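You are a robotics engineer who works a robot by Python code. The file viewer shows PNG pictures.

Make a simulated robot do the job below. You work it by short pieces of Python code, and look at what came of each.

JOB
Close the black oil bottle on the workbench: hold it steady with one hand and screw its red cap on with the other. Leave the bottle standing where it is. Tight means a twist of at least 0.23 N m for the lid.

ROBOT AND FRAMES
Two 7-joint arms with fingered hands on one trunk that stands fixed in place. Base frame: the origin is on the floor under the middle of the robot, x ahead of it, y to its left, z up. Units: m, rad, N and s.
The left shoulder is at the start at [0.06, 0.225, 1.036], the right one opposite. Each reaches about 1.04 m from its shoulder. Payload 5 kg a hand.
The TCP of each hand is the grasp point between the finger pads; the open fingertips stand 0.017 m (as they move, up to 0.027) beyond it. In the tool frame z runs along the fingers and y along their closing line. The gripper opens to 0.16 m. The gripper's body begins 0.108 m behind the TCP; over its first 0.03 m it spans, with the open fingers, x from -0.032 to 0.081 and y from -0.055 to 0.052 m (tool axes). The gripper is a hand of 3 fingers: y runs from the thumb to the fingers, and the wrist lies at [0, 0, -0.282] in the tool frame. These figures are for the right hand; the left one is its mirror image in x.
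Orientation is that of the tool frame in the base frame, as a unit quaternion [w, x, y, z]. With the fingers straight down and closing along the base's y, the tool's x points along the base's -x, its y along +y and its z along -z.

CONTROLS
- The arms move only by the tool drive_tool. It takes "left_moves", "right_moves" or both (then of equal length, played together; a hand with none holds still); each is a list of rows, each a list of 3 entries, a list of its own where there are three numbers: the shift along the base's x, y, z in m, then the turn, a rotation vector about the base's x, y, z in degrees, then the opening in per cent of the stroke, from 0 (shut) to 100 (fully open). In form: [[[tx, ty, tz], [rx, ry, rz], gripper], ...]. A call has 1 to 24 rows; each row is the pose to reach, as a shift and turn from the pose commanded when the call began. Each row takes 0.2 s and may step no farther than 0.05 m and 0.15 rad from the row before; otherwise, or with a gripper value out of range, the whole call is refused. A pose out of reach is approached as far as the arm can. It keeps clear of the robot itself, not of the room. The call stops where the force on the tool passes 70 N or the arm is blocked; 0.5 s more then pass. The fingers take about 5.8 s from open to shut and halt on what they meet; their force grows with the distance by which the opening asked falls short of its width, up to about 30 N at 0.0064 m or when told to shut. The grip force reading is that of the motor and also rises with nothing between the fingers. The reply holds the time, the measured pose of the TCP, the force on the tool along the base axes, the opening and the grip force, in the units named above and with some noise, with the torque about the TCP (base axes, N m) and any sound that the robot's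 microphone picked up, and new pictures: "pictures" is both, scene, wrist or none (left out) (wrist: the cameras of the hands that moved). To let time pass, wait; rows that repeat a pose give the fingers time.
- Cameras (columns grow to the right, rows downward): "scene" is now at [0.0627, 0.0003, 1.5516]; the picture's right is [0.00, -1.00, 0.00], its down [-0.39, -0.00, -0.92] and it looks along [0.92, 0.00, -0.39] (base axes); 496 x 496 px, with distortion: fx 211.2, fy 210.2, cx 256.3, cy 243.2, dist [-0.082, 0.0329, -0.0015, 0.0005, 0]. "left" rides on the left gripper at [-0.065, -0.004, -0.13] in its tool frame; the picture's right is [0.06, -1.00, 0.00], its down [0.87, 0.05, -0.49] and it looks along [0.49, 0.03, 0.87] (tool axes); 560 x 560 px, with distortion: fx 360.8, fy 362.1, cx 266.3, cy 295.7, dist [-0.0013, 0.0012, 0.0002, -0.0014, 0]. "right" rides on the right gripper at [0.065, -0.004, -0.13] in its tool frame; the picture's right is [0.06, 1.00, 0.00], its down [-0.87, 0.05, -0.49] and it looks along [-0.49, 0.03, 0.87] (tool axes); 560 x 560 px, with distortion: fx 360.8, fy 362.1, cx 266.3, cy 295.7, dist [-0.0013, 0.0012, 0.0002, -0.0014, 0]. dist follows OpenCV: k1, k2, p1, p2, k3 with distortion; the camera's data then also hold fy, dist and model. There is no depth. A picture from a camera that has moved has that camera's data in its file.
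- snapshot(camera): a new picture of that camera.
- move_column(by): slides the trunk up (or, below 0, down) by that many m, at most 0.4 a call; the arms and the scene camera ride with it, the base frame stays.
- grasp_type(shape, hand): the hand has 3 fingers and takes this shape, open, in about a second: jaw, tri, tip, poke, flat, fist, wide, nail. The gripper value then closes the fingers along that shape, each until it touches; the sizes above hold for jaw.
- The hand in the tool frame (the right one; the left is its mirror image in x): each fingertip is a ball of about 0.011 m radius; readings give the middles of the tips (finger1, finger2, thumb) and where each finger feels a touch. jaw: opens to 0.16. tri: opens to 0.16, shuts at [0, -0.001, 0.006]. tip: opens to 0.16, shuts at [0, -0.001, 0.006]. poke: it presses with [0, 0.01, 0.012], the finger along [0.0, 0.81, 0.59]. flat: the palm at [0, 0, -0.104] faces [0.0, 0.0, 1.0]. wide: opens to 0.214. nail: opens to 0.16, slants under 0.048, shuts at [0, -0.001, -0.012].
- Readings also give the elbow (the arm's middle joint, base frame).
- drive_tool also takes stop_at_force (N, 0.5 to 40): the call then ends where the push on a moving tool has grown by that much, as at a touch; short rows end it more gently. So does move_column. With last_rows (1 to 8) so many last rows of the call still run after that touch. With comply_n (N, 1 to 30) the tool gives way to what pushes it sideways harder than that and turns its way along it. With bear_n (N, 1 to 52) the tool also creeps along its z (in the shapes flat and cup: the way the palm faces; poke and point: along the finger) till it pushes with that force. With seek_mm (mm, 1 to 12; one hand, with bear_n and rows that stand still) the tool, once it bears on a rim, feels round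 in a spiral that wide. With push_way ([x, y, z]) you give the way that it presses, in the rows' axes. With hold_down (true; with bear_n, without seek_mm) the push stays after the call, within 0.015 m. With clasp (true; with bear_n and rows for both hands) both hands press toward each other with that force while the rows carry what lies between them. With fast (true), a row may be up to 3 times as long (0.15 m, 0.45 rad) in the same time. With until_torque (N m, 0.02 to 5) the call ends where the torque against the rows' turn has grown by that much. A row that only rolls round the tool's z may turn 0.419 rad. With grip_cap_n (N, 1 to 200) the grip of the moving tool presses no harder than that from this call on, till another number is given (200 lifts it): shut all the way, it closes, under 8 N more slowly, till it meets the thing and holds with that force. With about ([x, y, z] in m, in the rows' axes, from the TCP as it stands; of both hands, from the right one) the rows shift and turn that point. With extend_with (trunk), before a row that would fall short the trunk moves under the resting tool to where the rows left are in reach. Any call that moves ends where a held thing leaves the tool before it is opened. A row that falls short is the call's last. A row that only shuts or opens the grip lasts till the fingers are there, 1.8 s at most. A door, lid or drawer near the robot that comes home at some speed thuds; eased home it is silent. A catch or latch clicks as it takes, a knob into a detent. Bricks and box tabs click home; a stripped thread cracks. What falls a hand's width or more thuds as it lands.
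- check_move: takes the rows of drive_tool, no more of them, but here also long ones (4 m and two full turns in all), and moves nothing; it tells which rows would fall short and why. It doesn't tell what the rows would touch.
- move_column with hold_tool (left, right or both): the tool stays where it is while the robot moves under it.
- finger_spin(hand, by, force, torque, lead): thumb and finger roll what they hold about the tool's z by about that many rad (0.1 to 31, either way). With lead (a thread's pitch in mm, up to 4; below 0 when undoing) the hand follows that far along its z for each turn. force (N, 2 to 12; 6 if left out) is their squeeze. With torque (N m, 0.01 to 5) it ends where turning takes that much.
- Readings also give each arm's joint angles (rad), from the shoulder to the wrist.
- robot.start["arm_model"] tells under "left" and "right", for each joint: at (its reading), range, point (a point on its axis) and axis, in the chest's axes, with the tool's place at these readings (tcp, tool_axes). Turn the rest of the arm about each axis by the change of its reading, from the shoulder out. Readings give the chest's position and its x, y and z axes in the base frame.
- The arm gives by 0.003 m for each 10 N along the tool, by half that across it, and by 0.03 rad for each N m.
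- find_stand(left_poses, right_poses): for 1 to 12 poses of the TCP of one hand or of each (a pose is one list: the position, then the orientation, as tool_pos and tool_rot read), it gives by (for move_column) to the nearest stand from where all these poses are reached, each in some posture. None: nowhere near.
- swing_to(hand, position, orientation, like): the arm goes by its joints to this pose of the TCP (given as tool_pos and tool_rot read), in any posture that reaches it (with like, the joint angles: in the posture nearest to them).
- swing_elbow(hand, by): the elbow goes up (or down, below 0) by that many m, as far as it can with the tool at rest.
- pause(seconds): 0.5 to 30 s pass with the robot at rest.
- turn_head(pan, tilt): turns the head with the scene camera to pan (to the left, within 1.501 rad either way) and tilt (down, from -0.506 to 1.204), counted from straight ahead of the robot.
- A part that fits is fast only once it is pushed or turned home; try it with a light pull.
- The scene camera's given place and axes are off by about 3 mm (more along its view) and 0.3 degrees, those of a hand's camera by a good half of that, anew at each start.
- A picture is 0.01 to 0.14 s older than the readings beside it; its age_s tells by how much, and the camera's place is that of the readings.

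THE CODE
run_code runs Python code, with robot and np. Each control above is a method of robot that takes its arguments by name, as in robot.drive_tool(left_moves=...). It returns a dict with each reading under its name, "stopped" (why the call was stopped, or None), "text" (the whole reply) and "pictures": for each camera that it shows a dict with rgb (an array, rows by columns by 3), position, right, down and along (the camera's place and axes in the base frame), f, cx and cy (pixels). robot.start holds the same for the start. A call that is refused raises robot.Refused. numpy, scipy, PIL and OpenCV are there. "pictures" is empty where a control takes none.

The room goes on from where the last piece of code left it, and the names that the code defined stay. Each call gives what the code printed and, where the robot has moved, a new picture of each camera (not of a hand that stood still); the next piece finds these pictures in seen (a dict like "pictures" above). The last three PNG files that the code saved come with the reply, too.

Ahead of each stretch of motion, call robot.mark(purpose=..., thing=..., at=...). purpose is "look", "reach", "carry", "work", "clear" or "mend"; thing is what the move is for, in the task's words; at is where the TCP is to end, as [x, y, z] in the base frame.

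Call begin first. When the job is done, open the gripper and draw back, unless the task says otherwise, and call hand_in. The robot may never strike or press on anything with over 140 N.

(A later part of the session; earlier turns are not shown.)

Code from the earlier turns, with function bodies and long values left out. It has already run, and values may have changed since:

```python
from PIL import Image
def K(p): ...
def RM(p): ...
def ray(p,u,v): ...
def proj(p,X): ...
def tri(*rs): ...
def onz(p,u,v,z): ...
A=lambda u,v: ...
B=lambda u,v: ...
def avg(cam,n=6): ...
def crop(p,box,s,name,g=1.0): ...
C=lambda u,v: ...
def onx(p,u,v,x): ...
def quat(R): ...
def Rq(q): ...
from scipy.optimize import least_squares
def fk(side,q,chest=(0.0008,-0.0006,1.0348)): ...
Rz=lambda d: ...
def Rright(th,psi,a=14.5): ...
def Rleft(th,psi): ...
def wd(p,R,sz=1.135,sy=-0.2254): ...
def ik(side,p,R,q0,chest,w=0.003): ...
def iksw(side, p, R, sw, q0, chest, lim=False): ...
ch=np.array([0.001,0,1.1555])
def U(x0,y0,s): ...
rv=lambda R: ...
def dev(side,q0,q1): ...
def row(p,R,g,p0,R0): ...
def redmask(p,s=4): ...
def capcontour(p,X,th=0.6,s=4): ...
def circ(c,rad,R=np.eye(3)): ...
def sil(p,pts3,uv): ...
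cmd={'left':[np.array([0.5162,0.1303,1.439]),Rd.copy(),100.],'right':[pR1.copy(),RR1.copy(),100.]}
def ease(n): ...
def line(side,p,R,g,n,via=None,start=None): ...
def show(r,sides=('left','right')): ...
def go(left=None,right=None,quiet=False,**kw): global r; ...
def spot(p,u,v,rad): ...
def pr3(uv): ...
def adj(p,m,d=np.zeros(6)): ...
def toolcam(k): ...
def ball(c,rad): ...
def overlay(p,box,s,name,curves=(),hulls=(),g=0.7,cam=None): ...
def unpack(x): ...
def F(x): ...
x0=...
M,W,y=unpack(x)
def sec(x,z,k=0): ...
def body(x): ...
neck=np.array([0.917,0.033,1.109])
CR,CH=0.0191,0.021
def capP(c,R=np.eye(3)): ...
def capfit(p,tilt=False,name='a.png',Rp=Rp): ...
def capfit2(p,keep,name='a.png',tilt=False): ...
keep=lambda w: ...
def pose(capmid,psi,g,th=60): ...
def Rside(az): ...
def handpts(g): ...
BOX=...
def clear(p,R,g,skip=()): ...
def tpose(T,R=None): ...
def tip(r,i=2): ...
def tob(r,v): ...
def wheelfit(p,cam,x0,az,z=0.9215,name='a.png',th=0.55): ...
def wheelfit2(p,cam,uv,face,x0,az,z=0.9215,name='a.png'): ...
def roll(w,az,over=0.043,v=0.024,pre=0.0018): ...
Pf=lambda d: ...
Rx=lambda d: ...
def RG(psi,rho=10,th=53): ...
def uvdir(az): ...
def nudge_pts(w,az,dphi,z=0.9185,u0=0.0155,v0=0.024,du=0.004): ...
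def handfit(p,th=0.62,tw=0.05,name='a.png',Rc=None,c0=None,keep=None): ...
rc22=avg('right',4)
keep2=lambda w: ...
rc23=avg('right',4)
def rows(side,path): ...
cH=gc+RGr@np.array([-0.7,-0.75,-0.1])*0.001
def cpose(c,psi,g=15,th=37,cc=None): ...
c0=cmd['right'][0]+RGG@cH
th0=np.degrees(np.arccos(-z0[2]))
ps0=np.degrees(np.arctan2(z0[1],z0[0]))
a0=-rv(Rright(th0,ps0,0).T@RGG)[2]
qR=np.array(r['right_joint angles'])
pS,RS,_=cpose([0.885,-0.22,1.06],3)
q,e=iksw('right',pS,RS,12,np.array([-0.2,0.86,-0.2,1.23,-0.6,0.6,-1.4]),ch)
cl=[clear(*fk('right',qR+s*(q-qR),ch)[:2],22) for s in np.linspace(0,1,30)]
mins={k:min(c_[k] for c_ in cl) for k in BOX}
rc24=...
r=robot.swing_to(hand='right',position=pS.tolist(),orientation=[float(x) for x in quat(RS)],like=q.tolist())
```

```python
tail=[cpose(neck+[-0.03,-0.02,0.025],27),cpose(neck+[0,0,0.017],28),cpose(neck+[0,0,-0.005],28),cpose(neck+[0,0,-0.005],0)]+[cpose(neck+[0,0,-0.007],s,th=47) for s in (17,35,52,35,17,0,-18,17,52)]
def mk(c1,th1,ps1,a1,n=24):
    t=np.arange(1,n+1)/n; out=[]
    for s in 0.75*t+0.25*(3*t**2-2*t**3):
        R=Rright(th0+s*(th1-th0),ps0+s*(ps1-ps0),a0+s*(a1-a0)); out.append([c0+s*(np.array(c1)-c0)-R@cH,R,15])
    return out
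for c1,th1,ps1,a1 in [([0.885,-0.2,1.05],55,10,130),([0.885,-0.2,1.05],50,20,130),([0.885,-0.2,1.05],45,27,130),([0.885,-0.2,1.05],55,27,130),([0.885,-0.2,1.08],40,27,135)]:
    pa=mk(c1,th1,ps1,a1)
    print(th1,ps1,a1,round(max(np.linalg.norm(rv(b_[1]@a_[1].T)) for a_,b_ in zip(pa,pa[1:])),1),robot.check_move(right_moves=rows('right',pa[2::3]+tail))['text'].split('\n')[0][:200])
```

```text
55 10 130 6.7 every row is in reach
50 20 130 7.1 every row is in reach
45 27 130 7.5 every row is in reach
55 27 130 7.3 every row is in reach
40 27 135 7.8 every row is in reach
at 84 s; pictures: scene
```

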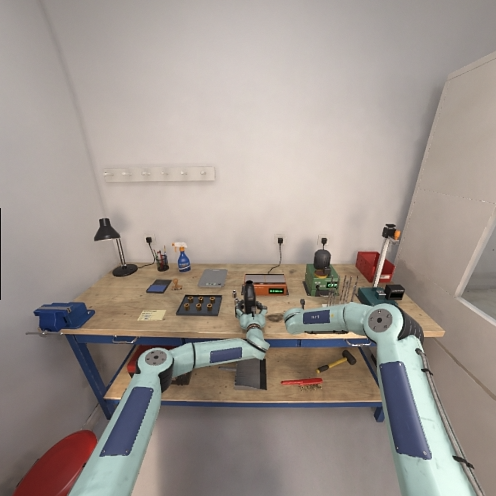

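```python
pa=mk([0.885,-0.2,1.06],50,20,130,22)
hov=cpose(neck+[-0.012,-0.008,0.034],25)
pb=line('right',*hov,16,start=pa[-1],via=[0.88,-0.15,1.17])
mins={k:min(clear(p,R,22)[k] for p,R,g in pa+pb) for k in BOX}; print(mins,wd(*hov[:2],1.1555))
t=robot.check_move(right_moves=rows('right',pa[3::3]+pb[3::4]+tail[1:]))['text']; print(t)
if 'every row' in t and min(mins.values())>-0.001:
    robot.mark(purpose='carry',thing='red cap',at=cpose(neck,25)[0].tolist())
    go(right=pa)
    if not r['stopped'] and all(r['right_touch']): go(right=pb)
```

```text
{'table': 0.02, 'block': 0.05, 'rods': 0.065, 'machine': 0.184, 'switch': 0.163, 'handle': 0.184, 'orange': 0.182, 'lefthand': 0.013} 0.7419749808456638
every row is in reach
right fingertips at the last pose, as now bent (base frame): [[0.888, 0.041, 1.089], [0.9, 0.058, 1.111], [0.936, 0.015, 1.101]]
stopped: None
clock: 88.5
right_tool_pos: [0.8779, -0.2013, 1.0607]
right_tool_rot: [0.345, 0.235, 0.876, 0.241]
right_wrist_force: [-0.2, 0.6, 0.2]
right_wrist_torque: [-0.02, 0.04, 0.0]
right_grip_width: 0.0351
right_finger_force: 5.8
right_shape: jaw
right_fingertips: [[0.0152, 0.0282, 0.0063], [-0.0151, 0.0284, 0.0065], [0.0001, -0.0267, 0.0046]]
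right_touch: [[0.0124, 0.0192, 0.008], [-0.0111, 0.0202, 0.0039], [-0.0015, -0.0167, 0.0036]]
right_joint angles: [-0.202, 0.778, -0.372, 1.421, 0.958, 0.337, -2.155]
right_elbow: [0.3644, -0.2652, 1.415]
right joints allow a turn about the tool's z of: [5.411, -2.618]
stopped: None
clock: 92.1
right_tool_pos: [0.8988, 0.0237, 1.1449]
right_tool_rot: [0.309, -0.205, 0.926, 0.067]
right_wrist_force: [-1.1, -0.4, 0.5]
right_wrist_torque: [-0.01, 0.01, 0.01]
right_grip_width: 0.0351
right_finger_force: 6.2
right_shape: jaw
right_fingertips: [[0.0152, 0.0282, 0.0063], [-0.0151, 0.0284, 0.0065], [0.0001, -0.0267, 0.0046]]
right_touch: [[0.0132, 0.0188, 0.0074], [-0.0113, 0.0202, 0.002], [-0.0015, -0.0172, 0.0037]]
right_joint angles: [-0.538, 1.134, -0.696, 0.654, 0.194, 1.075, -2.215]
right_elbow: [0.3938, -0.1127, 1.3479]
right joints allow a turn about the tool's z of: [5.411, -0.873]
at 92 s; pictures: scene, right
```

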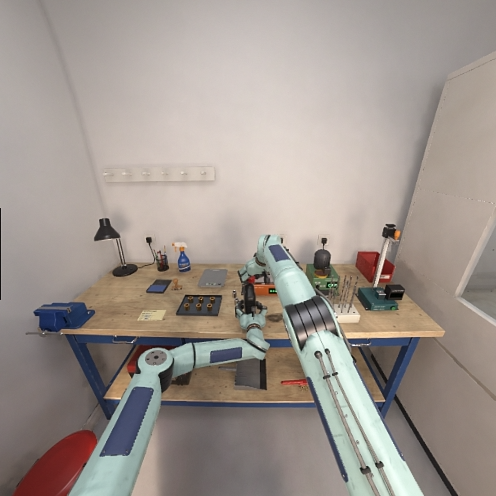

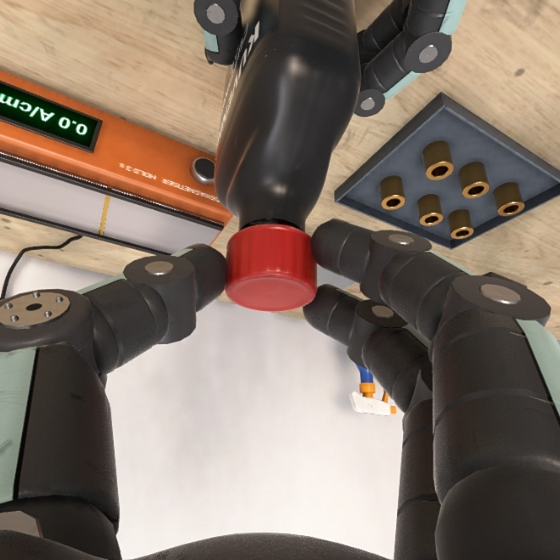

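```python
rc25=avg('right',6); R25=adj(rc25,M['r'])
c25,Rc25=handfit(rc25,tw=0.1,keep=keep2,name='c.png',th=0.7)
crop(rc25,(215,185,325,255),11,'a.png',0.45)
overlay(rc25,(215,185,325,255),11,'b.png',curves=[circ(neck,0.0168),circ(neck-[0,0,0.012],0.0168)],cam=R25,g=0.45)
```

```text
cap [ 0.39 -0.97  0.05 -0.02  1.79] tips in cap frame [[16.1, -23.8, -9.3], [-8.4, -28.2, 8.0], [-4.6, 28.4, 0.5]]
at 92 s; pictures: c.png, a.png, b.png
```

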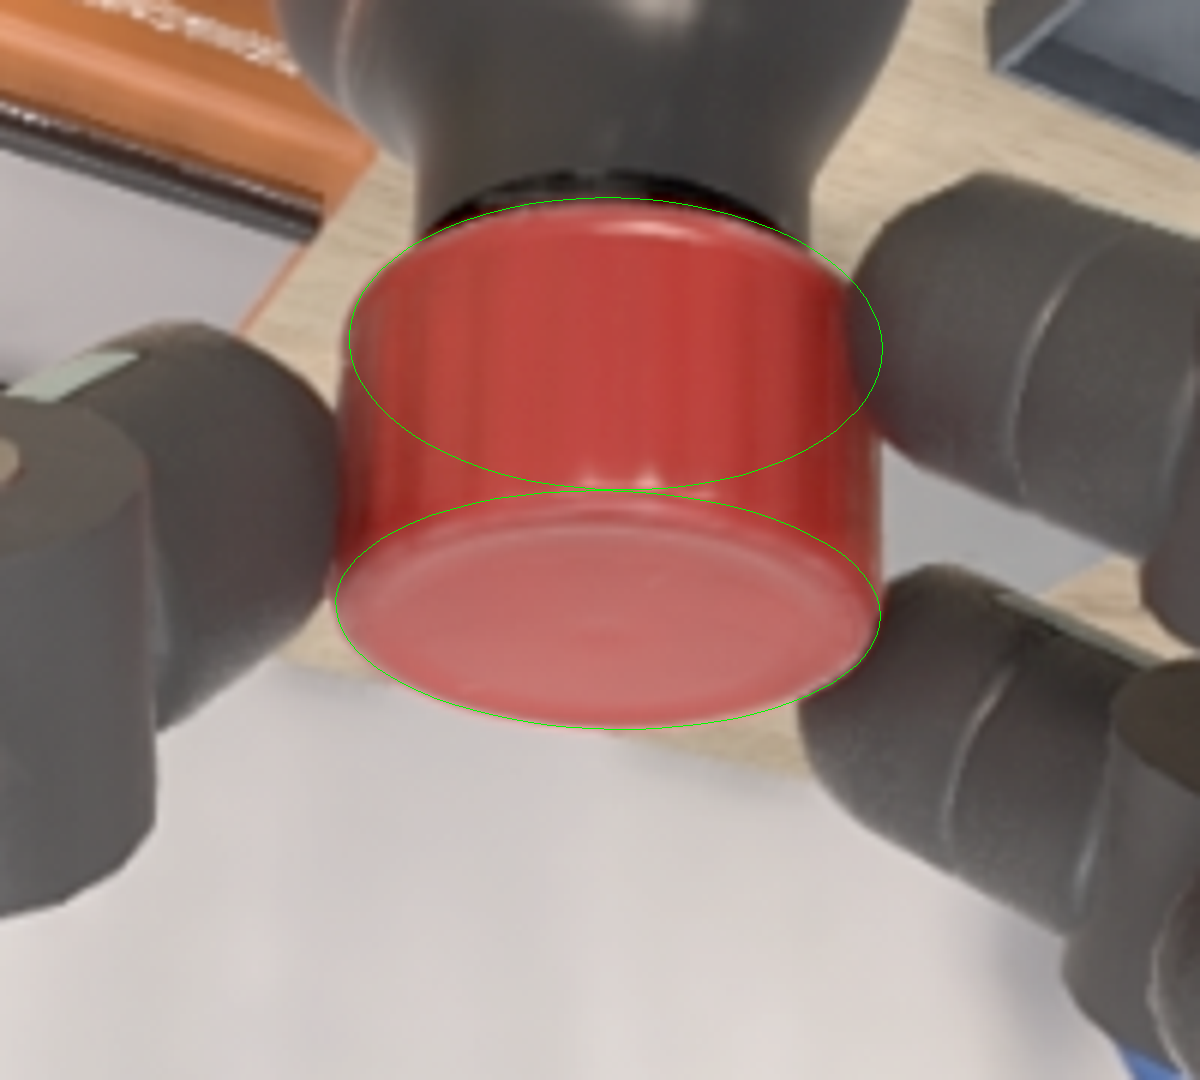

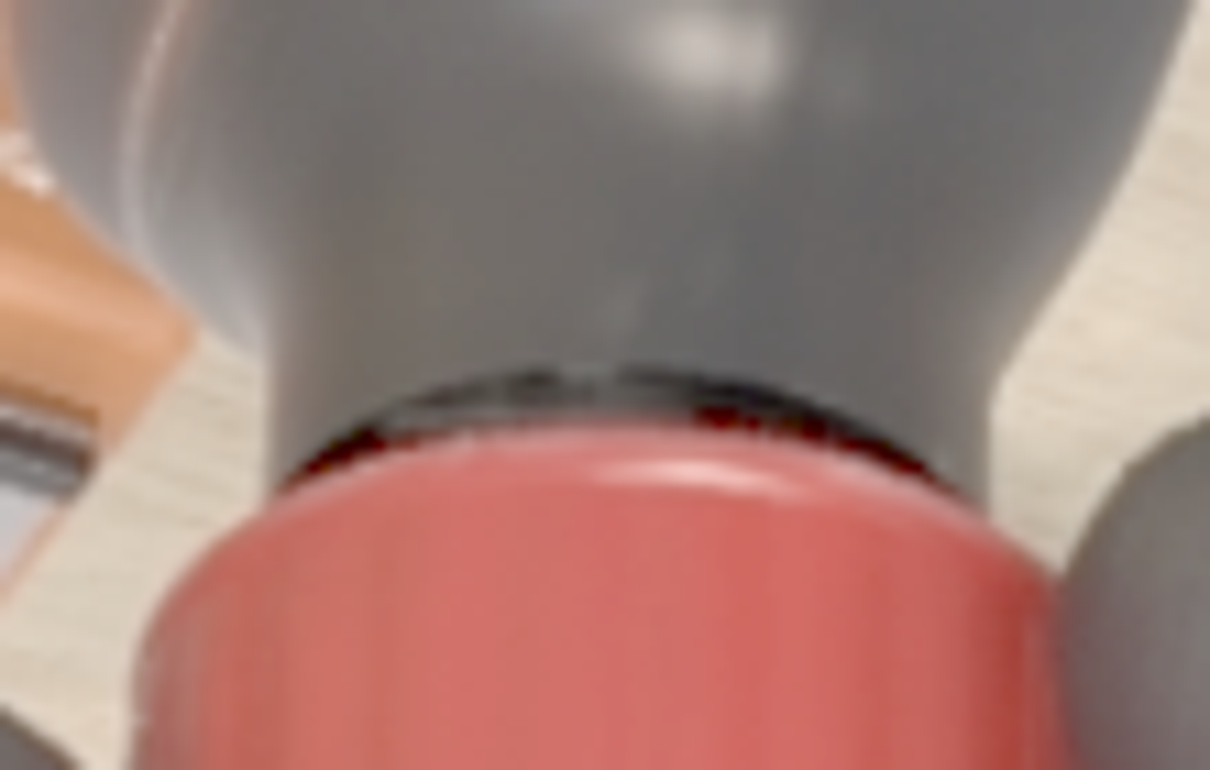

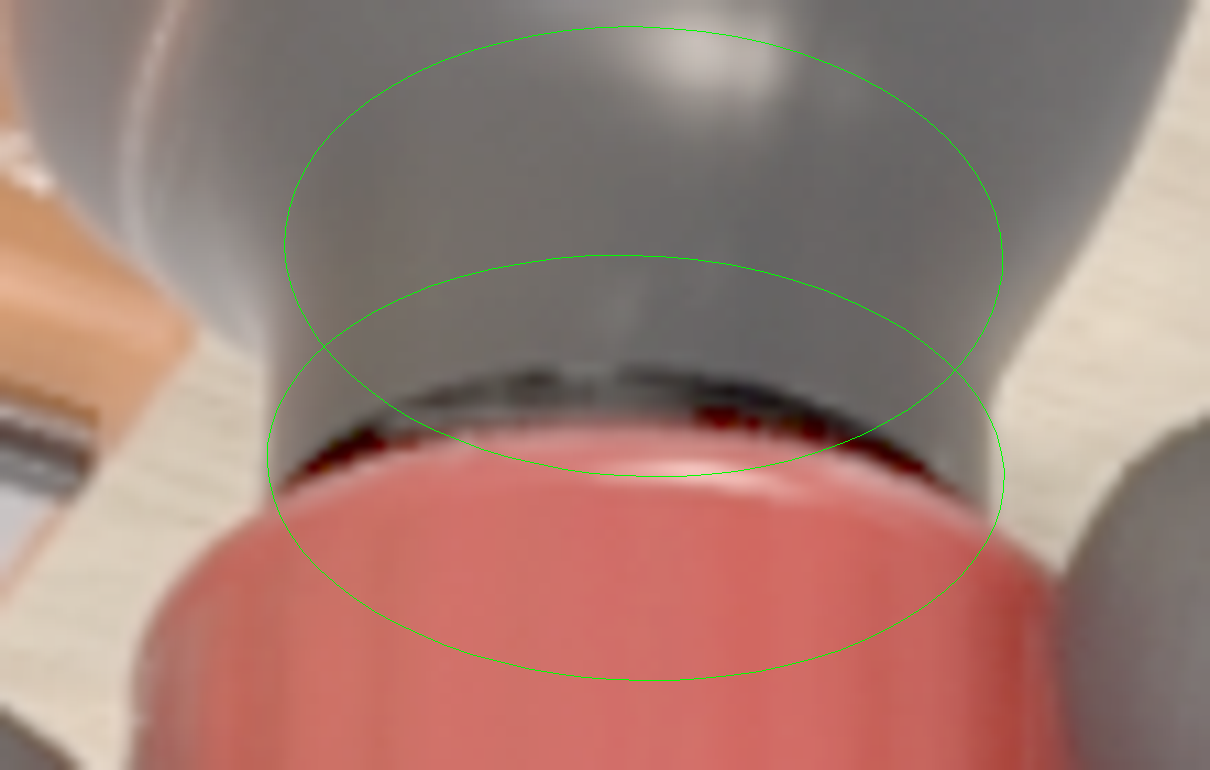

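```python
a25=U(215,185,11)
rim25=np.array([a25(*q) for q in [(285,482),(350,430),(450,388),(540,368),(640,366),(750,383),(850,422),(920,465)]])
side25=np.array([a25(*q) for q in [(268,480),(268,420),(990,500),(991,440)]])
def neckres(cam,nk,rad,rimuv,sideuv):
    return np.r_[sil(cam,circ(nk,rad),rimuv)/0.4 if len(rimuv) else [],sil(cam,np.r_[circ(nk,rad),circ(nk-[0,0,0.02],rad)],sideuv)/0.3]
def F2(x):
    M_,W_,y_=unpack(x[:-6]); cam=adj(rc25,M_['r'],x[-6:])
    return np.r_[F(x[:-6]),neckres(cam,y_[13:16],y_[16],rim25,side25),x[-6:]/np.array([0.0008]*3+[0.001]*3),(y_[0]-0.9)/0.001]
xx=np.r_[x0,np.zeros(6)]
s_=least_squares(lambda d:F2(xx+d*0.001),np.zeros(len(xx)),method='lm')
x=xx+s_.x*0.001; sd=np.sqrt(np.diag(np.linalg.inv(s_.jac.T@s_.jac)))
M2,W2,y2=unpack(x[:-6]); print(M2['r'].round(4),y2.round(4),sd[-23:-6].round(1),2*s_.cost,x[-6:].round(4),sep='\n')
print('cap now',tob(r,cH),tob(r,c25),'cmd',cmd['right'][0]+cmd['right'][1]@cH)
for rad in [0.0165,0.0168,0.0171,0.0174]:
    s=least_squares(lambda d:neckres(R25,neck+d*0.001,rad,rim25,side25),np.zeros(3)); print(rad,(neck+s.x*0.001).round(4))
```

```text
[ 0.0002 -0.0012 -0.0032 -0.0041  0.0002  0.0009]
[ 0.9005  0.8796 -0.297   0.955  -0.1518  1.0267 -0.1838  0.8418 -0.0643  0.9107 -0.2506  0.0192  0.0211  0.9186  0.0338  1.1105  0.0169]
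[0.9 1.  0.6 1.1 0.6 1.2 0.6 1.1 0.7 1.  0.5 0.2 0.5 2.1 0.9 1.4 0.2]
34.05786269953713
[-0.0004 -0.0001 -0.0009  0.0003 -0.     -0.0001]
cap now [0.9019 0.0269 1.1404] [0.9008 0.0268 1.1405] cmd [0.905 0.025 1.143]
0.0165 [0.9173 0.0328 1.1143]
0.0168 [0.9198 0.0341 1.1126]
0.0171 [0.9223 0.0354 1.1108]
0.0174 [0.9247 0.0367 1.109 ]
at 92 s; pictures: none, as the robot has not moved
```

```python
nk=np.array([0.9225,0.0335,1.113])
for ps in (5,8,12,17,22,26,30):
    seq=[cpose(nk+[0,0,0.015],ps),cpose(nk+[0,0,-0.005],ps)]
    print(ps,[round(wd(p,R,1.1555),4) for p,R,g in seq],robot.check_move(right_moves=rows('right',seq))['text'].split('\n')[0][:140])
print(r['chest position'],r['trunk travel left (down, up)'],fk('right',r['right_joint angles'],ch)[0],r['right_tool_pos'],cmd['right'][0])
show(r,['left'])
```

```text
5 [np.float64(0.7576), np.float64(0.7525)] every row is in reach
8 [np.float64(0.7557), np.float64(0.7506)] every row is in reach
12 [np.float64(0.7542), np.float64(0.7491)] every row is in reach
17 [np.float64(0.7537), np.float64(0.7485)] every row is in reach
22 [np.float64(0.7547), np.float64(0.7496)] every row is in reach
26 [np.float64(0.7567), np.float64(0.7516)] every row is in reach
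30 [np.float64(0.7596), np.float64(0.7545)] every row is in reach
[0.0002, 0.0002, 1.1543] [-0.543, 0.047] [0.89923812 0.02459897 1.14841339] [0.8988, 0.0237, 1.1449] [0.90194072 0.02178922 1.1474925 ]
clock: 92.1
left_tool_pos: [0.9102, 0.032, 0.9801]
left_tool_rot: [0.674, -0.045, 0.736, 0.039]
left_wrist_force: [0.5, 0.7, 0.2]
left_wrist_torque: [0.01, 0.0, 0.02]
left_grip_width: 0.0519
left_finger_force: 25.0
left_shape: jaw
left_fingertips: [[-0.0156, 0.0383, 0.0054], [0.0158, 0.0364, 0.0054], [0.0007, -0.0361, 0.0048]]
left_touch: [[-0.015, 0.03, 0.006], [0.015, 0.0302, 0.0061], [0.0, -0.0269, 0.0056]]
left_joint angles: [0.283, 1.581, 0.979, 1.381, 0.375, -1.482, 0.686]
left_elbow: [0.4566, 0.2948, 1.1021]
right joints allow a turn about the tool's z of: [5.411, -0.873]
at 92 s; pictures: scene
```

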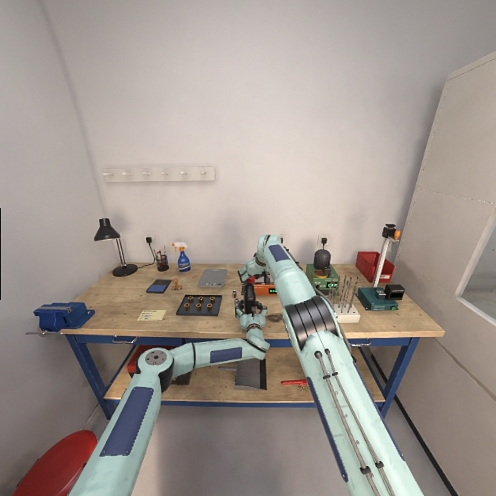

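```python
tgt=np.array([0.9205,0.0332,1.1115+CH/2+0.006])
robot.mark(purpose='carry',thing='red cap',at=cpose(tgt-[0,0,0.022],22)[0].tolist())
go(right=line('right',*cpose(tgt,22),6,via=cpose([0.918,0.032,1.14],22)[0]),stop_at_force=2.5)
rc26=avg('right',6); R26=adj(rc26,M2['r'])
print(tob(r,cH))
crop(rc26,(205,175,335,265),9,'a.png',0.45)
overlay(rc26,(205,175,335,265),9,'b.png',curves=[circ(y2[13:16],y2[16]),circ(y2[13:16]-[0,0,0.012],y2[16])],cam=R26,g=0.45)
```

```text
stopped: None
clock: 93.7
right_tool_pos: [0.9162, 0.0317, 1.1316]
right_tool_rot: [0.311, -0.183, 0.931, 0.059]
right_wrist_force: [-0.3, -0.5, 0.3]
right_wrist_torque: [-0.03, 0.07, 0.0]
right_grip_width: 0.0351
right_finger_force: 5.7
right_shape: jaw
right_fingertips: [[0.0152, 0.0282, 0.0063], [-0.0151, 0.0284, 0.0065], [0.0001, -0.0267, 0.0046]]
right_touch: [[0.0125, 0.0191, 0.008], [-0.0104, 0.0198, 0.0042], [-0.001, -0.017, 0.0045]]
right_joint angles: [-0.499, 1.229, -0.723, 0.497, 0.169, 1.126, -2.128]
right_elbow: [0.412, -0.1093, 1.3119]
right joints allow a turn about the tool's z of: [5.236, -0.873]
[0.9194 0.0347 1.1271]
at 94 s; pictures: scene, right, a.png, b.png
```

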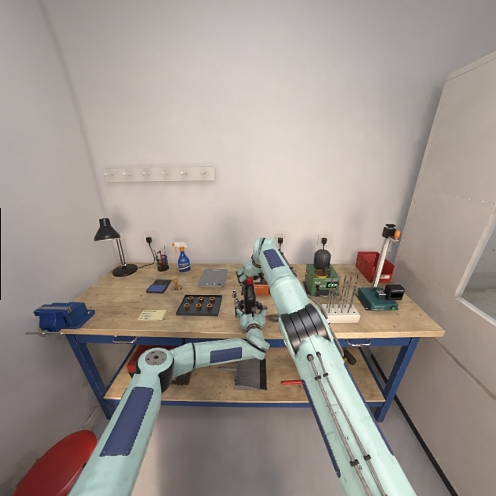

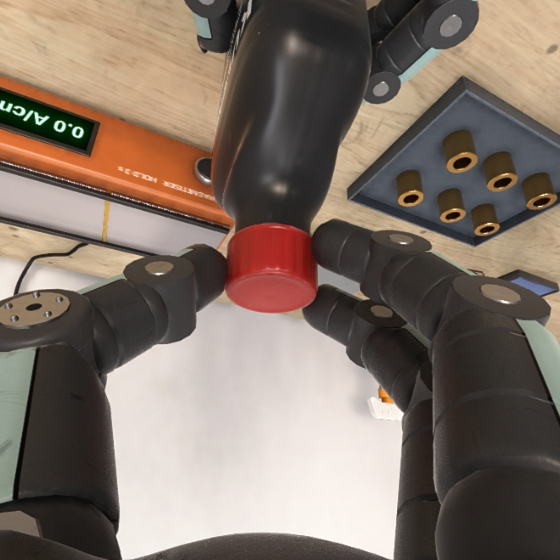

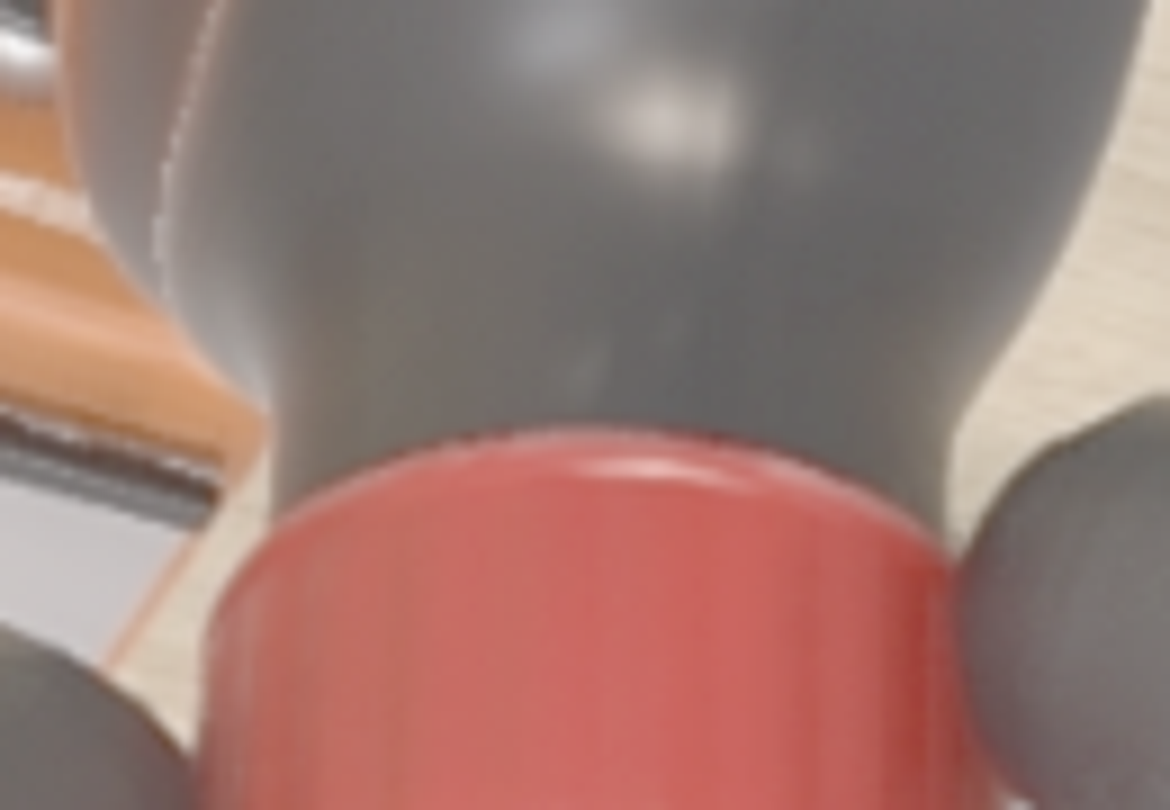

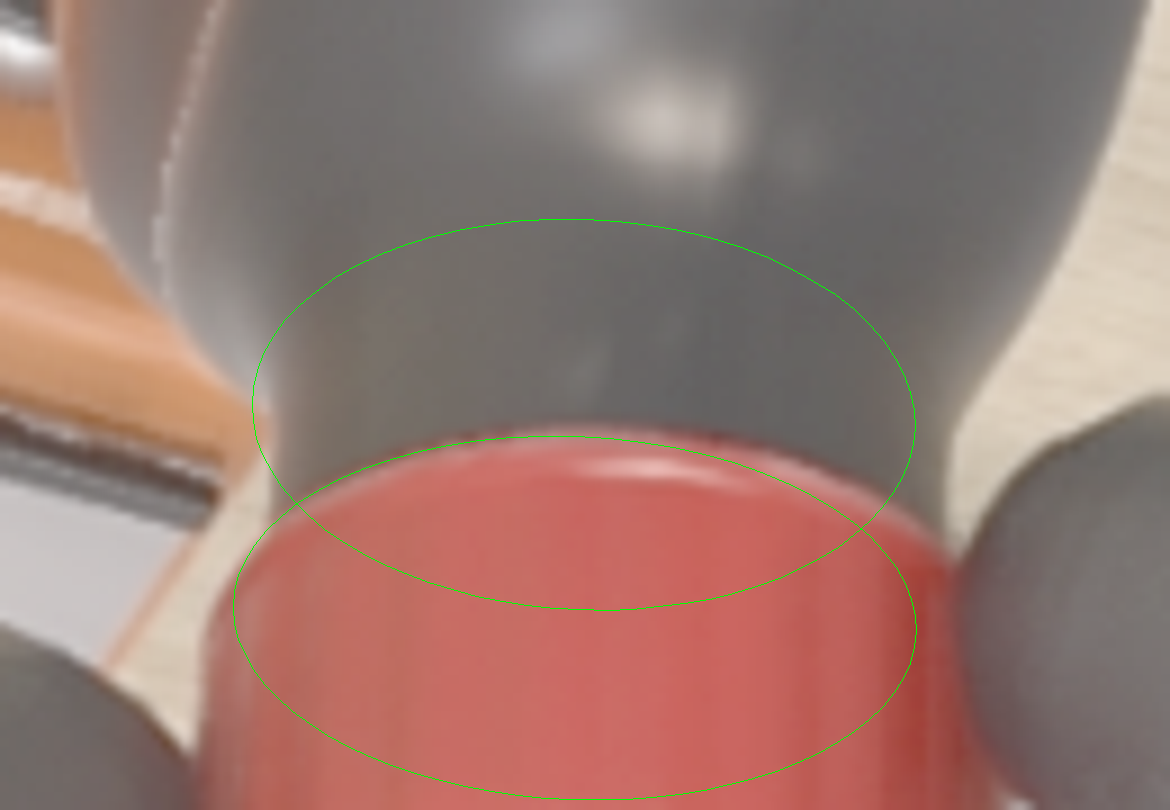

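```python
TC=adj(toolcam('r'),M2['r']); CR=0.0192
keep3=lambda w:(w[:,1]<300)|(w[:,1]>610)|((w[:,0]>600)&(w[:,1]>450))|((w[:,0]<600)&(w[:,1]<390))
for th in (0.66,0.72): c26,Rc26=handfit(rc26,tw=0.05,keep=keep3,name='a.png',th=th)
Rm=Rq(r['right_tool_rot']); print('cap',tob(r,c26),'axis',(Rm@Rc26[:,2]).round(3))
a26=U(205,175,9); side26=np.array([a26(*q) for q in [(272,500),(273,450),(944,520),(946,475)]])
cam=dict(TC); cam['position']=np.array(r['right_tool_pos'])+Rm@TC['position']; cam['right'],cam['down'],cam['along']=(Rm@RM(TC)).T
for rad in [0.0167,0.0169,0.0171]:
    s=least_squares(lambda d:neckres(cam,y2[13:16]+[d[0]*.001,d[1]*.001,0],rad,[],side26),np.zeros(2)); nk=y2[13:16]+[s.x[0]*.001,s.x[1]*.001,0]
    print(rad,nk.round(4),'fwd,left,up',(Rz(22).T@(nk-tob(r,c26-Rc26[:,2]*CH/2))*1000).round(1))
```

```text
cap [ 1.8  -0.84 -0.68 -0.79  4.86] tips in cap frame [[15.1, -23.8, -8.2], [-10.2, -28.5, 7.7], [-6.1, 28.2, 1.2]]
cap [ 3.64 -0.45  0.4  -1.68  3.5 ] tips in cap frame [[13.2, -24.0, -10.1], [-11.8, -28.9, 6.3], [-7.9, 27.8, 0.6]]
cap [0.9152 0.0335 1.1276] axis [-0.053 -0.037  0.998]
0.0167 [0.9185 0.0346 1.1105] fwd,left,up [ 2.8 -0.4 -6.6]
0.0169 [0.92   0.0353 1.1105] fwd,left,up [ 4.4 -0.3 -6.6]
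0.0171 [0.9215 0.036  1.1105] fwd,left,up [ 6.1 -0.2 -6.6]
at 94 s; pictures: a.png
```

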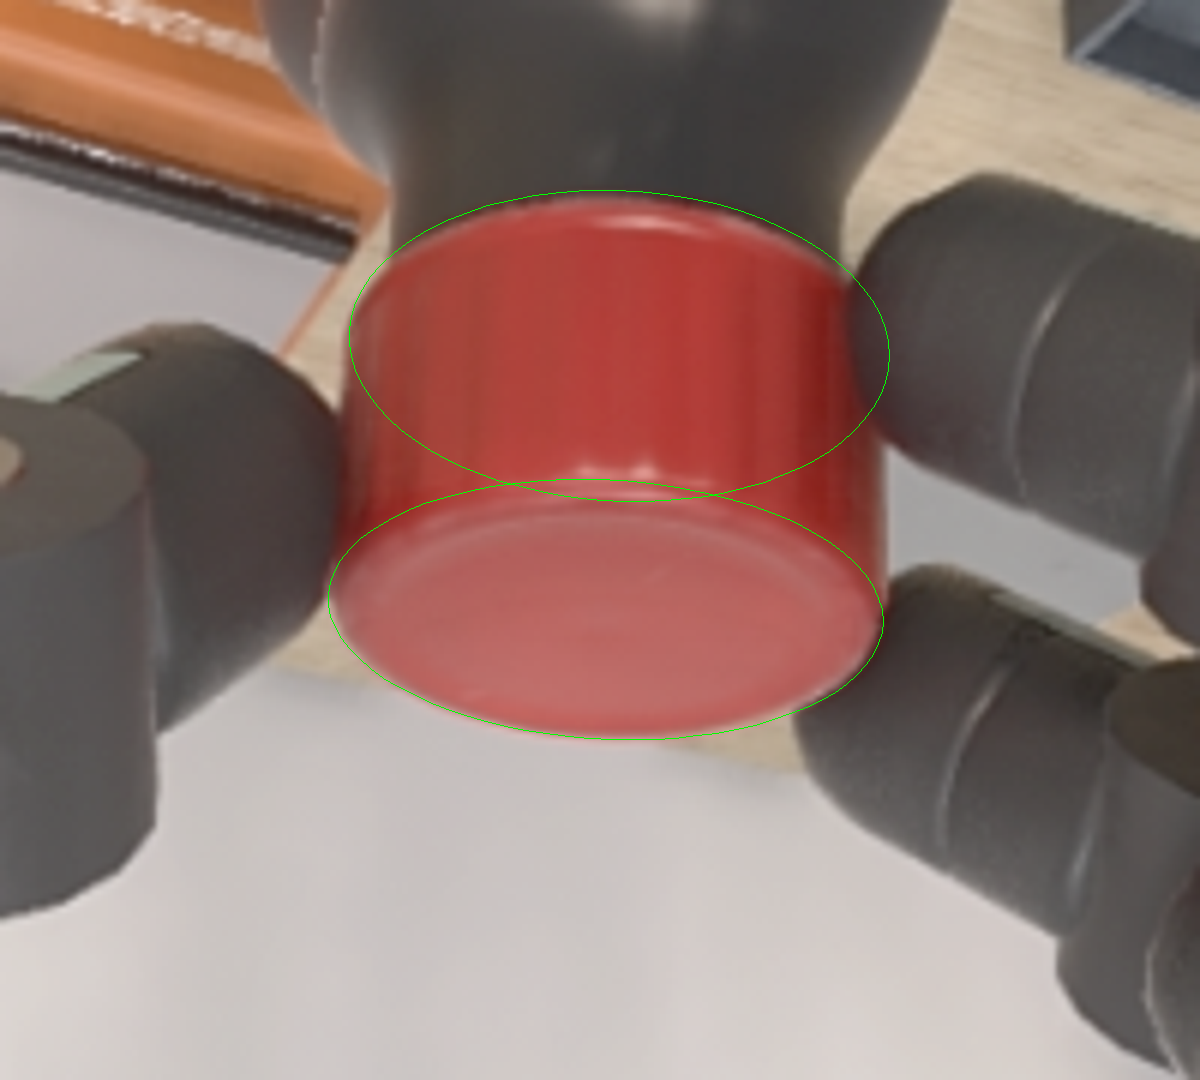

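```python
ims=[]
for p in (rc23,rc25,rc26):
    a_=(255*(p['rgb']/255.)**0.7).astype(np.uint8); im=np.array(Image.fromarray(a_).crop((215,212,330,322)).resize((575,550),Image.BICUBIC))
    for yy in (60,290,500): im[yy,::3]=(0,255,0)
    ims.append(im)
Image.fromarray(np.hstack(ims)).save('a.png')
for p in (rc22,rc23,rc25,rc26):
    print(p['rgb'][219:228,268:275,0].mean(1).round(0),p['rgb'][306:316,268:275,1].mean(1).round(0),p['rgb'][264:275,266:280,1].mean(1).round(0))
```

```text
[204. 200. 200. 208. 198. 165. 176. 201. 231.] [ 63.  61.  55.  52.  55.  89. 132. 138. 144. 146.] [ 55.  56.  57.  60.  66.  84. 109.  99.  71.  68.  68.]
[211. 215. 218. 224. 198. 155. 169. 198. 216.] [ 62.  60.  56.  53.  53.  69. 113. 114. 120. 123.] [54. 55. 56. 58. 66. 87. 98. 80. 62. 67. 61.]
[ 23.  24.  28.  43.  74. 129. 157. 167. 190.] [ 84.  80.  72.  69.  78. 126. 156. 174. 177. 177.] [42. 43. 45. 50. 57. 70. 92. 81. 66. 73. 84.]
[ 39.  39.  42.  71. 117. 139. 150. 173. 173.] [ 77.  76.  73.  67.  64.  65.  87. 144. 169. 170.] [40. 43. 48. 61. 88. 90. 69. 71. 88. 62. 56.]
at 94 s; pictures: a.png
```

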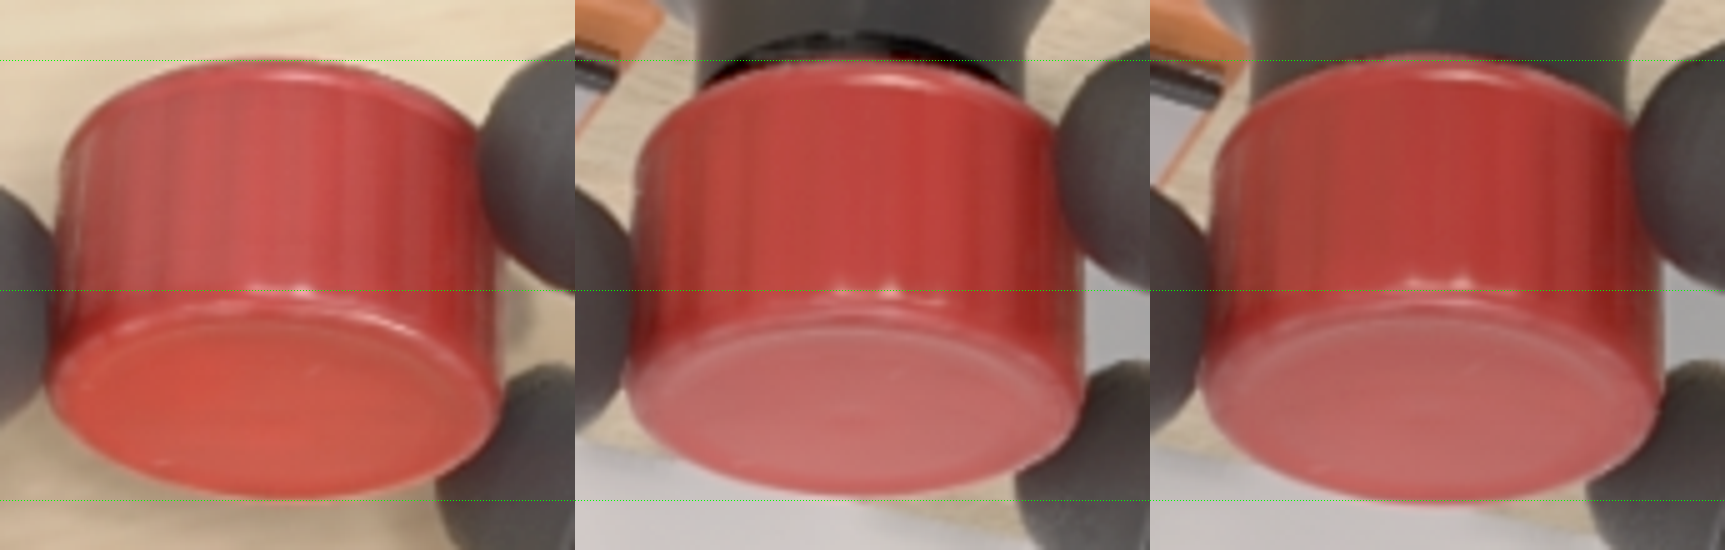

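```python
t2=tgt+Rz(22)@np.array([0.0006,-0.0003,0])
go(right=[cpose(t2-[0,0,0.0013*i],22) for i in range(1,23)],stop_at_force=2)
print(tob(r,cH),'mouth below rim',1.111-(tob(r,cH)[2]-CH/2))
rc27=avg('right',4); crop(rc27,(170,160,370,340),6,'a.png',0.6)
```

```text
stopped: stopped in row 7 (right hand): the force on the tool changed by as much as was asked; the commanded pose now lies on the row's line, as far along as the tool got
clock: 95.7
right_tool_pos: [0.9154, 0.0321, 1.1236]
right_tool_rot: [0.311, -0.183, 0.931, 0.06]
right_wrist_force: [1.1, 1.0, 1.5]
right_wrist_torque: [-0.01, 0.06, -0.01]
right_grip_width: 0.0359
right_finger_force: 5.8
right_shape: jaw
right_fingertips: [[0.0147, 0.0266, 0.0072], [-0.0151, 0.0284, 0.0065], [0.0001, -0.0267, 0.0046]]
right_touch: [[0.0132, 0.0192, 0.0079], [-0.0109, 0.0199, 0.0026], [-0.0008, -0.0168, 0.0041]]
right_joint angles: [-0.504, 1.225, -0.716, 0.524, 0.175, 1.101, -2.126]
right_elbow: [0.411, -0.1076, 1.311]
right joints allow a turn about the tool's z of: [5.236, -1.047]
stopped in row 7 (right hand): the force on the tool changed by as much as was asked; the commanded pose now lies on the row's line, as far along as the tool got
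[0.9186 0.0351 1.1191] mouth below rim 0.0023999999999999577
at 96 s; pictures: scene, right, a.png
```

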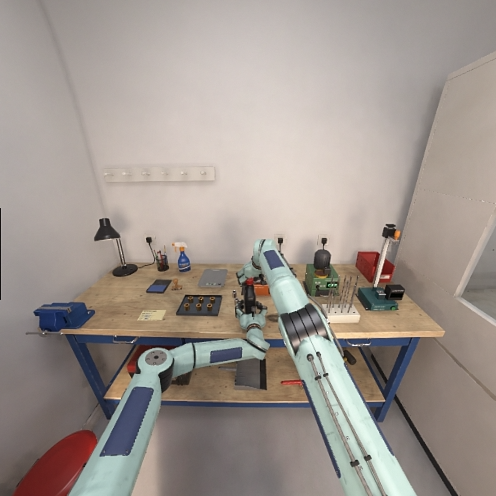

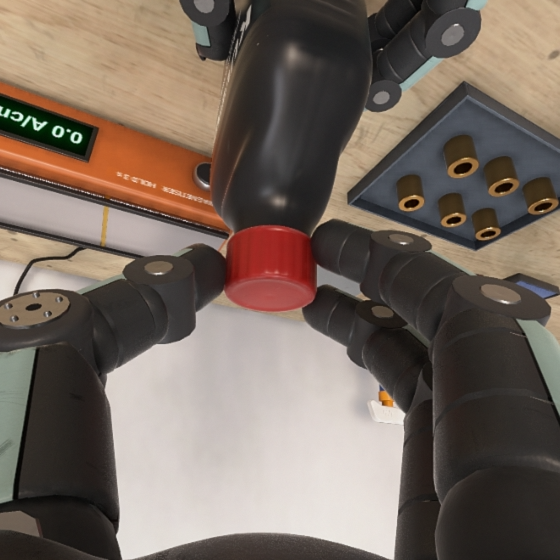

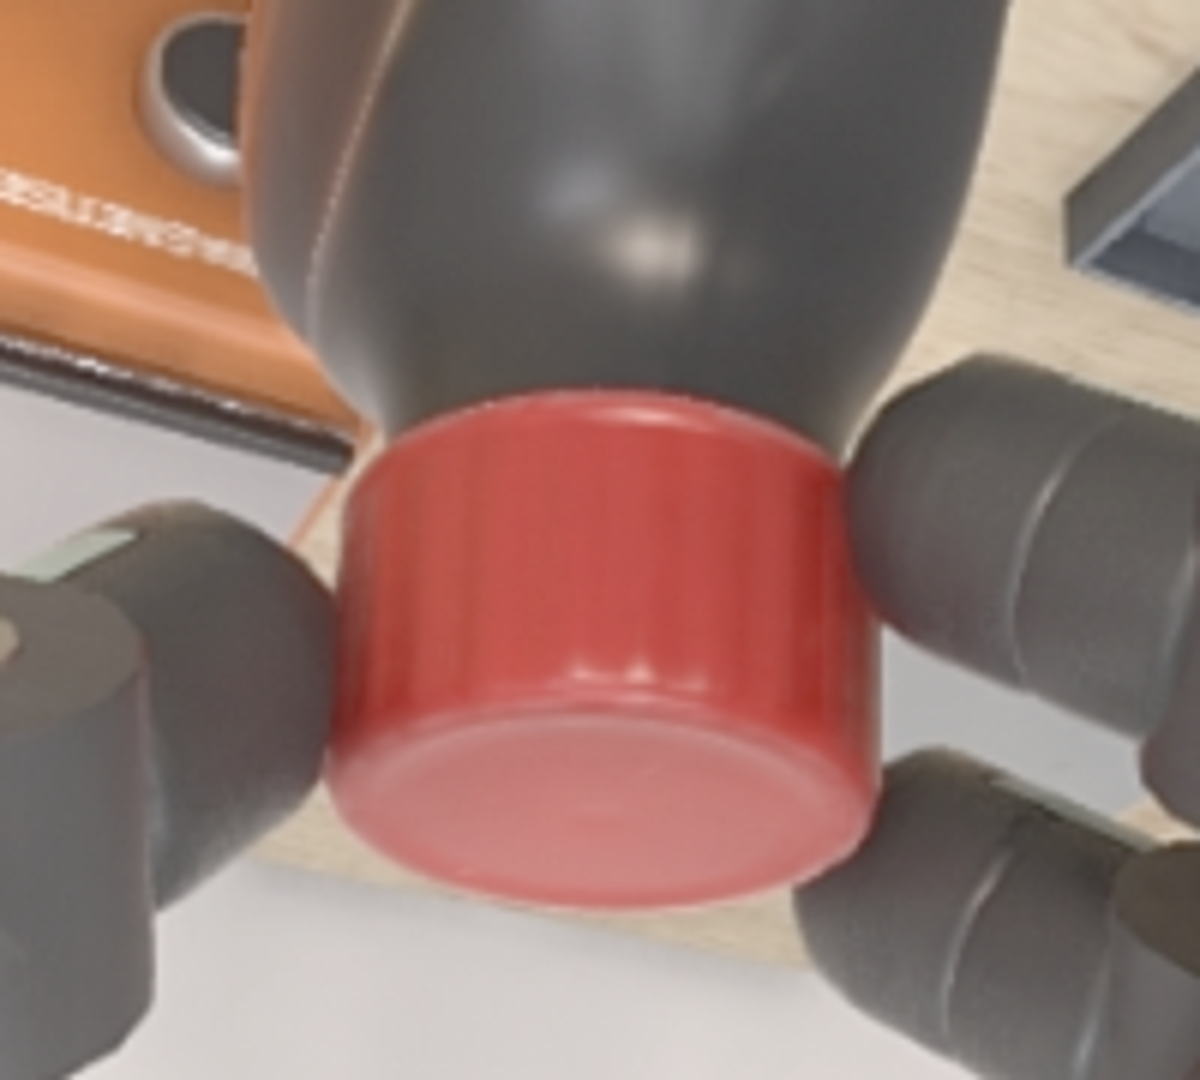

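```python
zc=t2[2]-0.0013*6.5
cmd['right']=cpose([t2[0],t2[1],zc],22)
t3=np.r_[t2[:2],zc]+Rz(22)@np.array([-0.0017,0,0])
go(right=[cpose(t3+[0.0008,0.0003,0.0015],22),cpose(t3+[0,0,0.0015],22)],quiet=True)
go(right=[cpose(t3+[0,0,0.0015-0.001*i],22) for i in range(1,22)],stop_at_force=2.2)
print(tob(r,cH),'mouth below rim',1.111-(tob(r,cH)[2]-CH/2))
rc28=avg('right',4); crop(rc28,(170,160,370,340),6,'a.png',0.6)
```

```text
stopped: stopped in row 3 (right hand): the force on the tool changed by as much as was asked; the commanded pose now lies on the row's line, as far along as the tool got
clock: 97.6
right_tool_pos: [0.9147, 0.0306, 1.124]
right_tool_rot: [0.311, -0.183, 0.931, 0.06]
right_wrist_force: [0.9, 0.9, 1.4]
right_wrist_torque: [-0.01, 0.03, -0.04]
right_grip_width: 0.0359
right_finger_force: 5.6
right_shape: jaw
right_fingertips: [[0.0147, 0.0266, 0.0072], [-0.0151, 0.0284, 0.0065], [0.0001, -0.0267, 0.0046]]
right_touch: [[0.0128, 0.0191, 0.0081], [-0.0107, 0.0204, 0.0025], [-0.0012, -0.0164, 0.0038]]
right_joint angles: [-0.504, 1.223, -0.716, 0.529, 0.175, 1.098, -2.126]
right_elbow: [0.412, -0.1074, 1.3137]
right joints allow a turn about the tool's z of: [5.411, -1.047]
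stopped in row 3 (right hand): the force on the tool changed by as much as was asked; the commanded pose now lies on the row's line, as far along as the tool got
[0.9179 0.0336 1.1195] mouth below rim 0.0020000000000000018
at 98 s; pictures: scene, a.png
```

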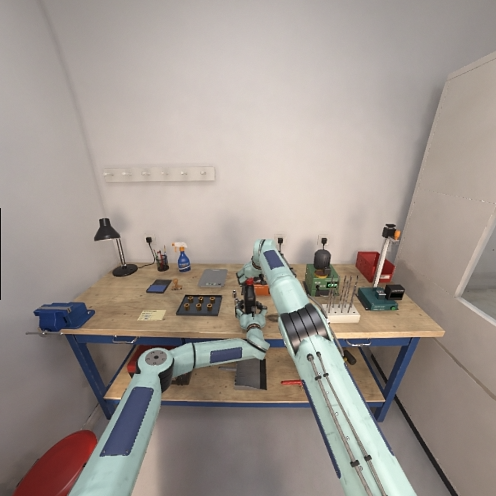

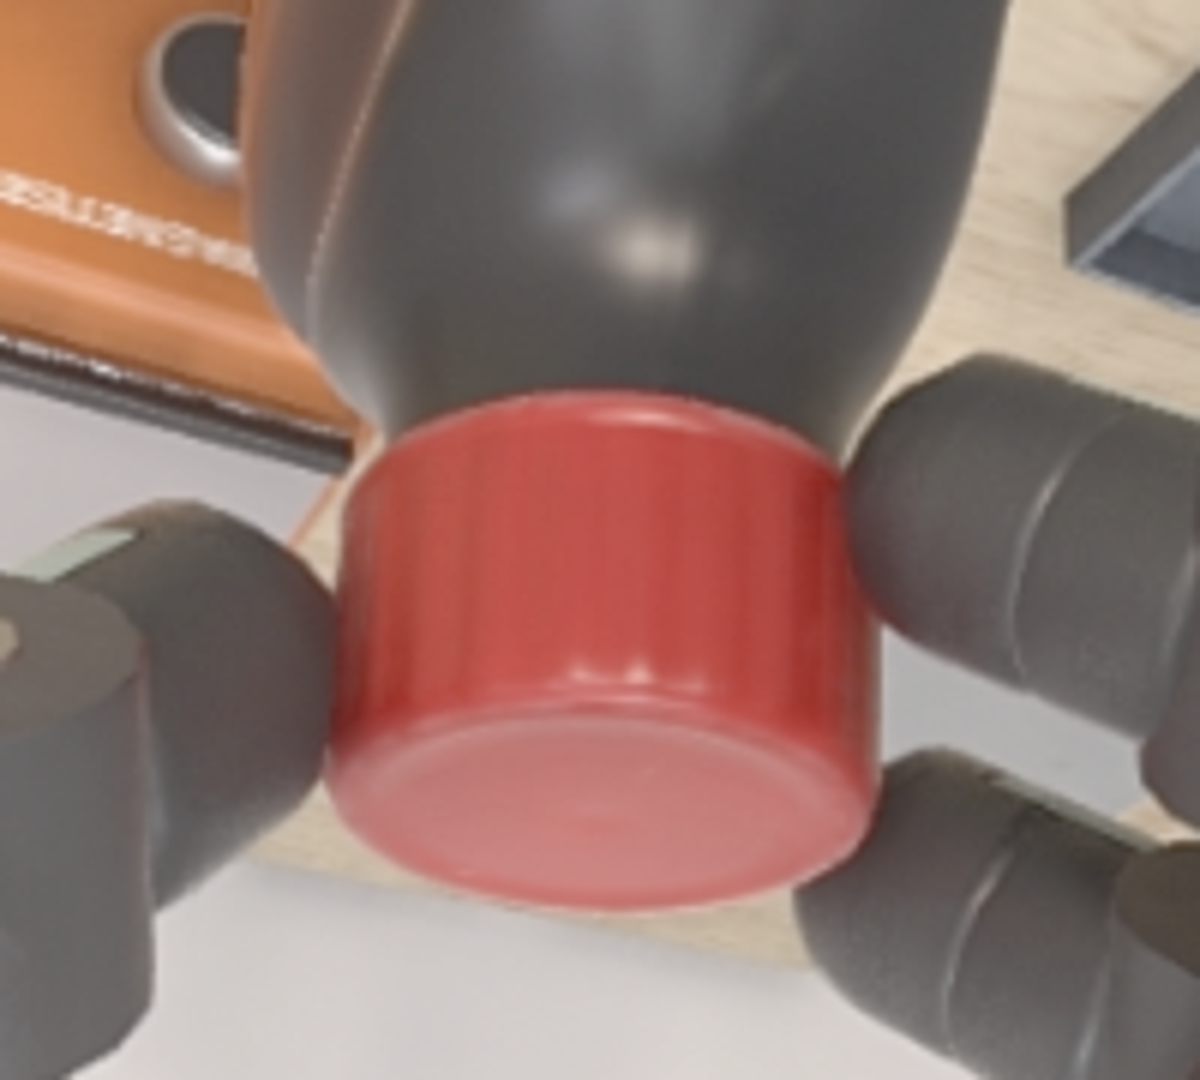

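```python
def turn(c,deg,g,n,dz=0,start=None):
    p0_,R0_,_=start or cmd['right']; c=np.array(c)
    return [[c+Rz(deg*s)@(p0_-c)+[0,0,dz*s],Rz(deg*s)@R0_,g] for s in ease(n)]
cN=cmd['right'][0]+cmd['right'][1]@cH
path=turn(cN,-20,15,6); path+=[path[-1]]*2
robot.mark(purpose='work',thing='red cap',at=path[-1][0].tolist())
go(right=path)
print(tob(r,cH),r['left_wrist_force'],r.get('left_mean force'))
rc29=avg('right',4); crop(rc29,(170,160,370,340),6,'a.png',0.6)
```

```text
stopped: None
clock: 99.3
right_tool_pos: [0.9131, 0.0327, 1.1228]
right_tool_rot: [0.317, -0.017, 0.948, 0.005]
right_wrist_force: [2.8, -0.9, 2.0]
right_mean force: [1.96, 0.18, 1.27]
right_wrist_torque: [0.0, -0.03, 0.03]
right_grip_width: 0.0359
right_finger_force: 5.6
right_shape: jaw
right_fingertips: [[0.0147, 0.0266, 0.0072], [-0.0151, 0.0284, 0.0065], [0.0001, -0.0267, 0.0046]]
right_touch: [[0.0119, 0.018, 0.0077], [-0.012, 0.0199, 0.003], [-0.0003, -0.0174, 0.0037]]
right_joint angles: [-0.585, 1.311, -0.915, 0.45, 0.077, 1.164, -1.662]
right_elbow: [0.4064, -0.0721, 1.2989]
right joints allow a turn about the tool's z of: [4.887, -1.396]
[0.9172 0.0345 1.1183] [-1.8, 0.4, 2.0] [-0.99, -0.07, 0.96]
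at 99 s; pictures: scene, right, a.png
```

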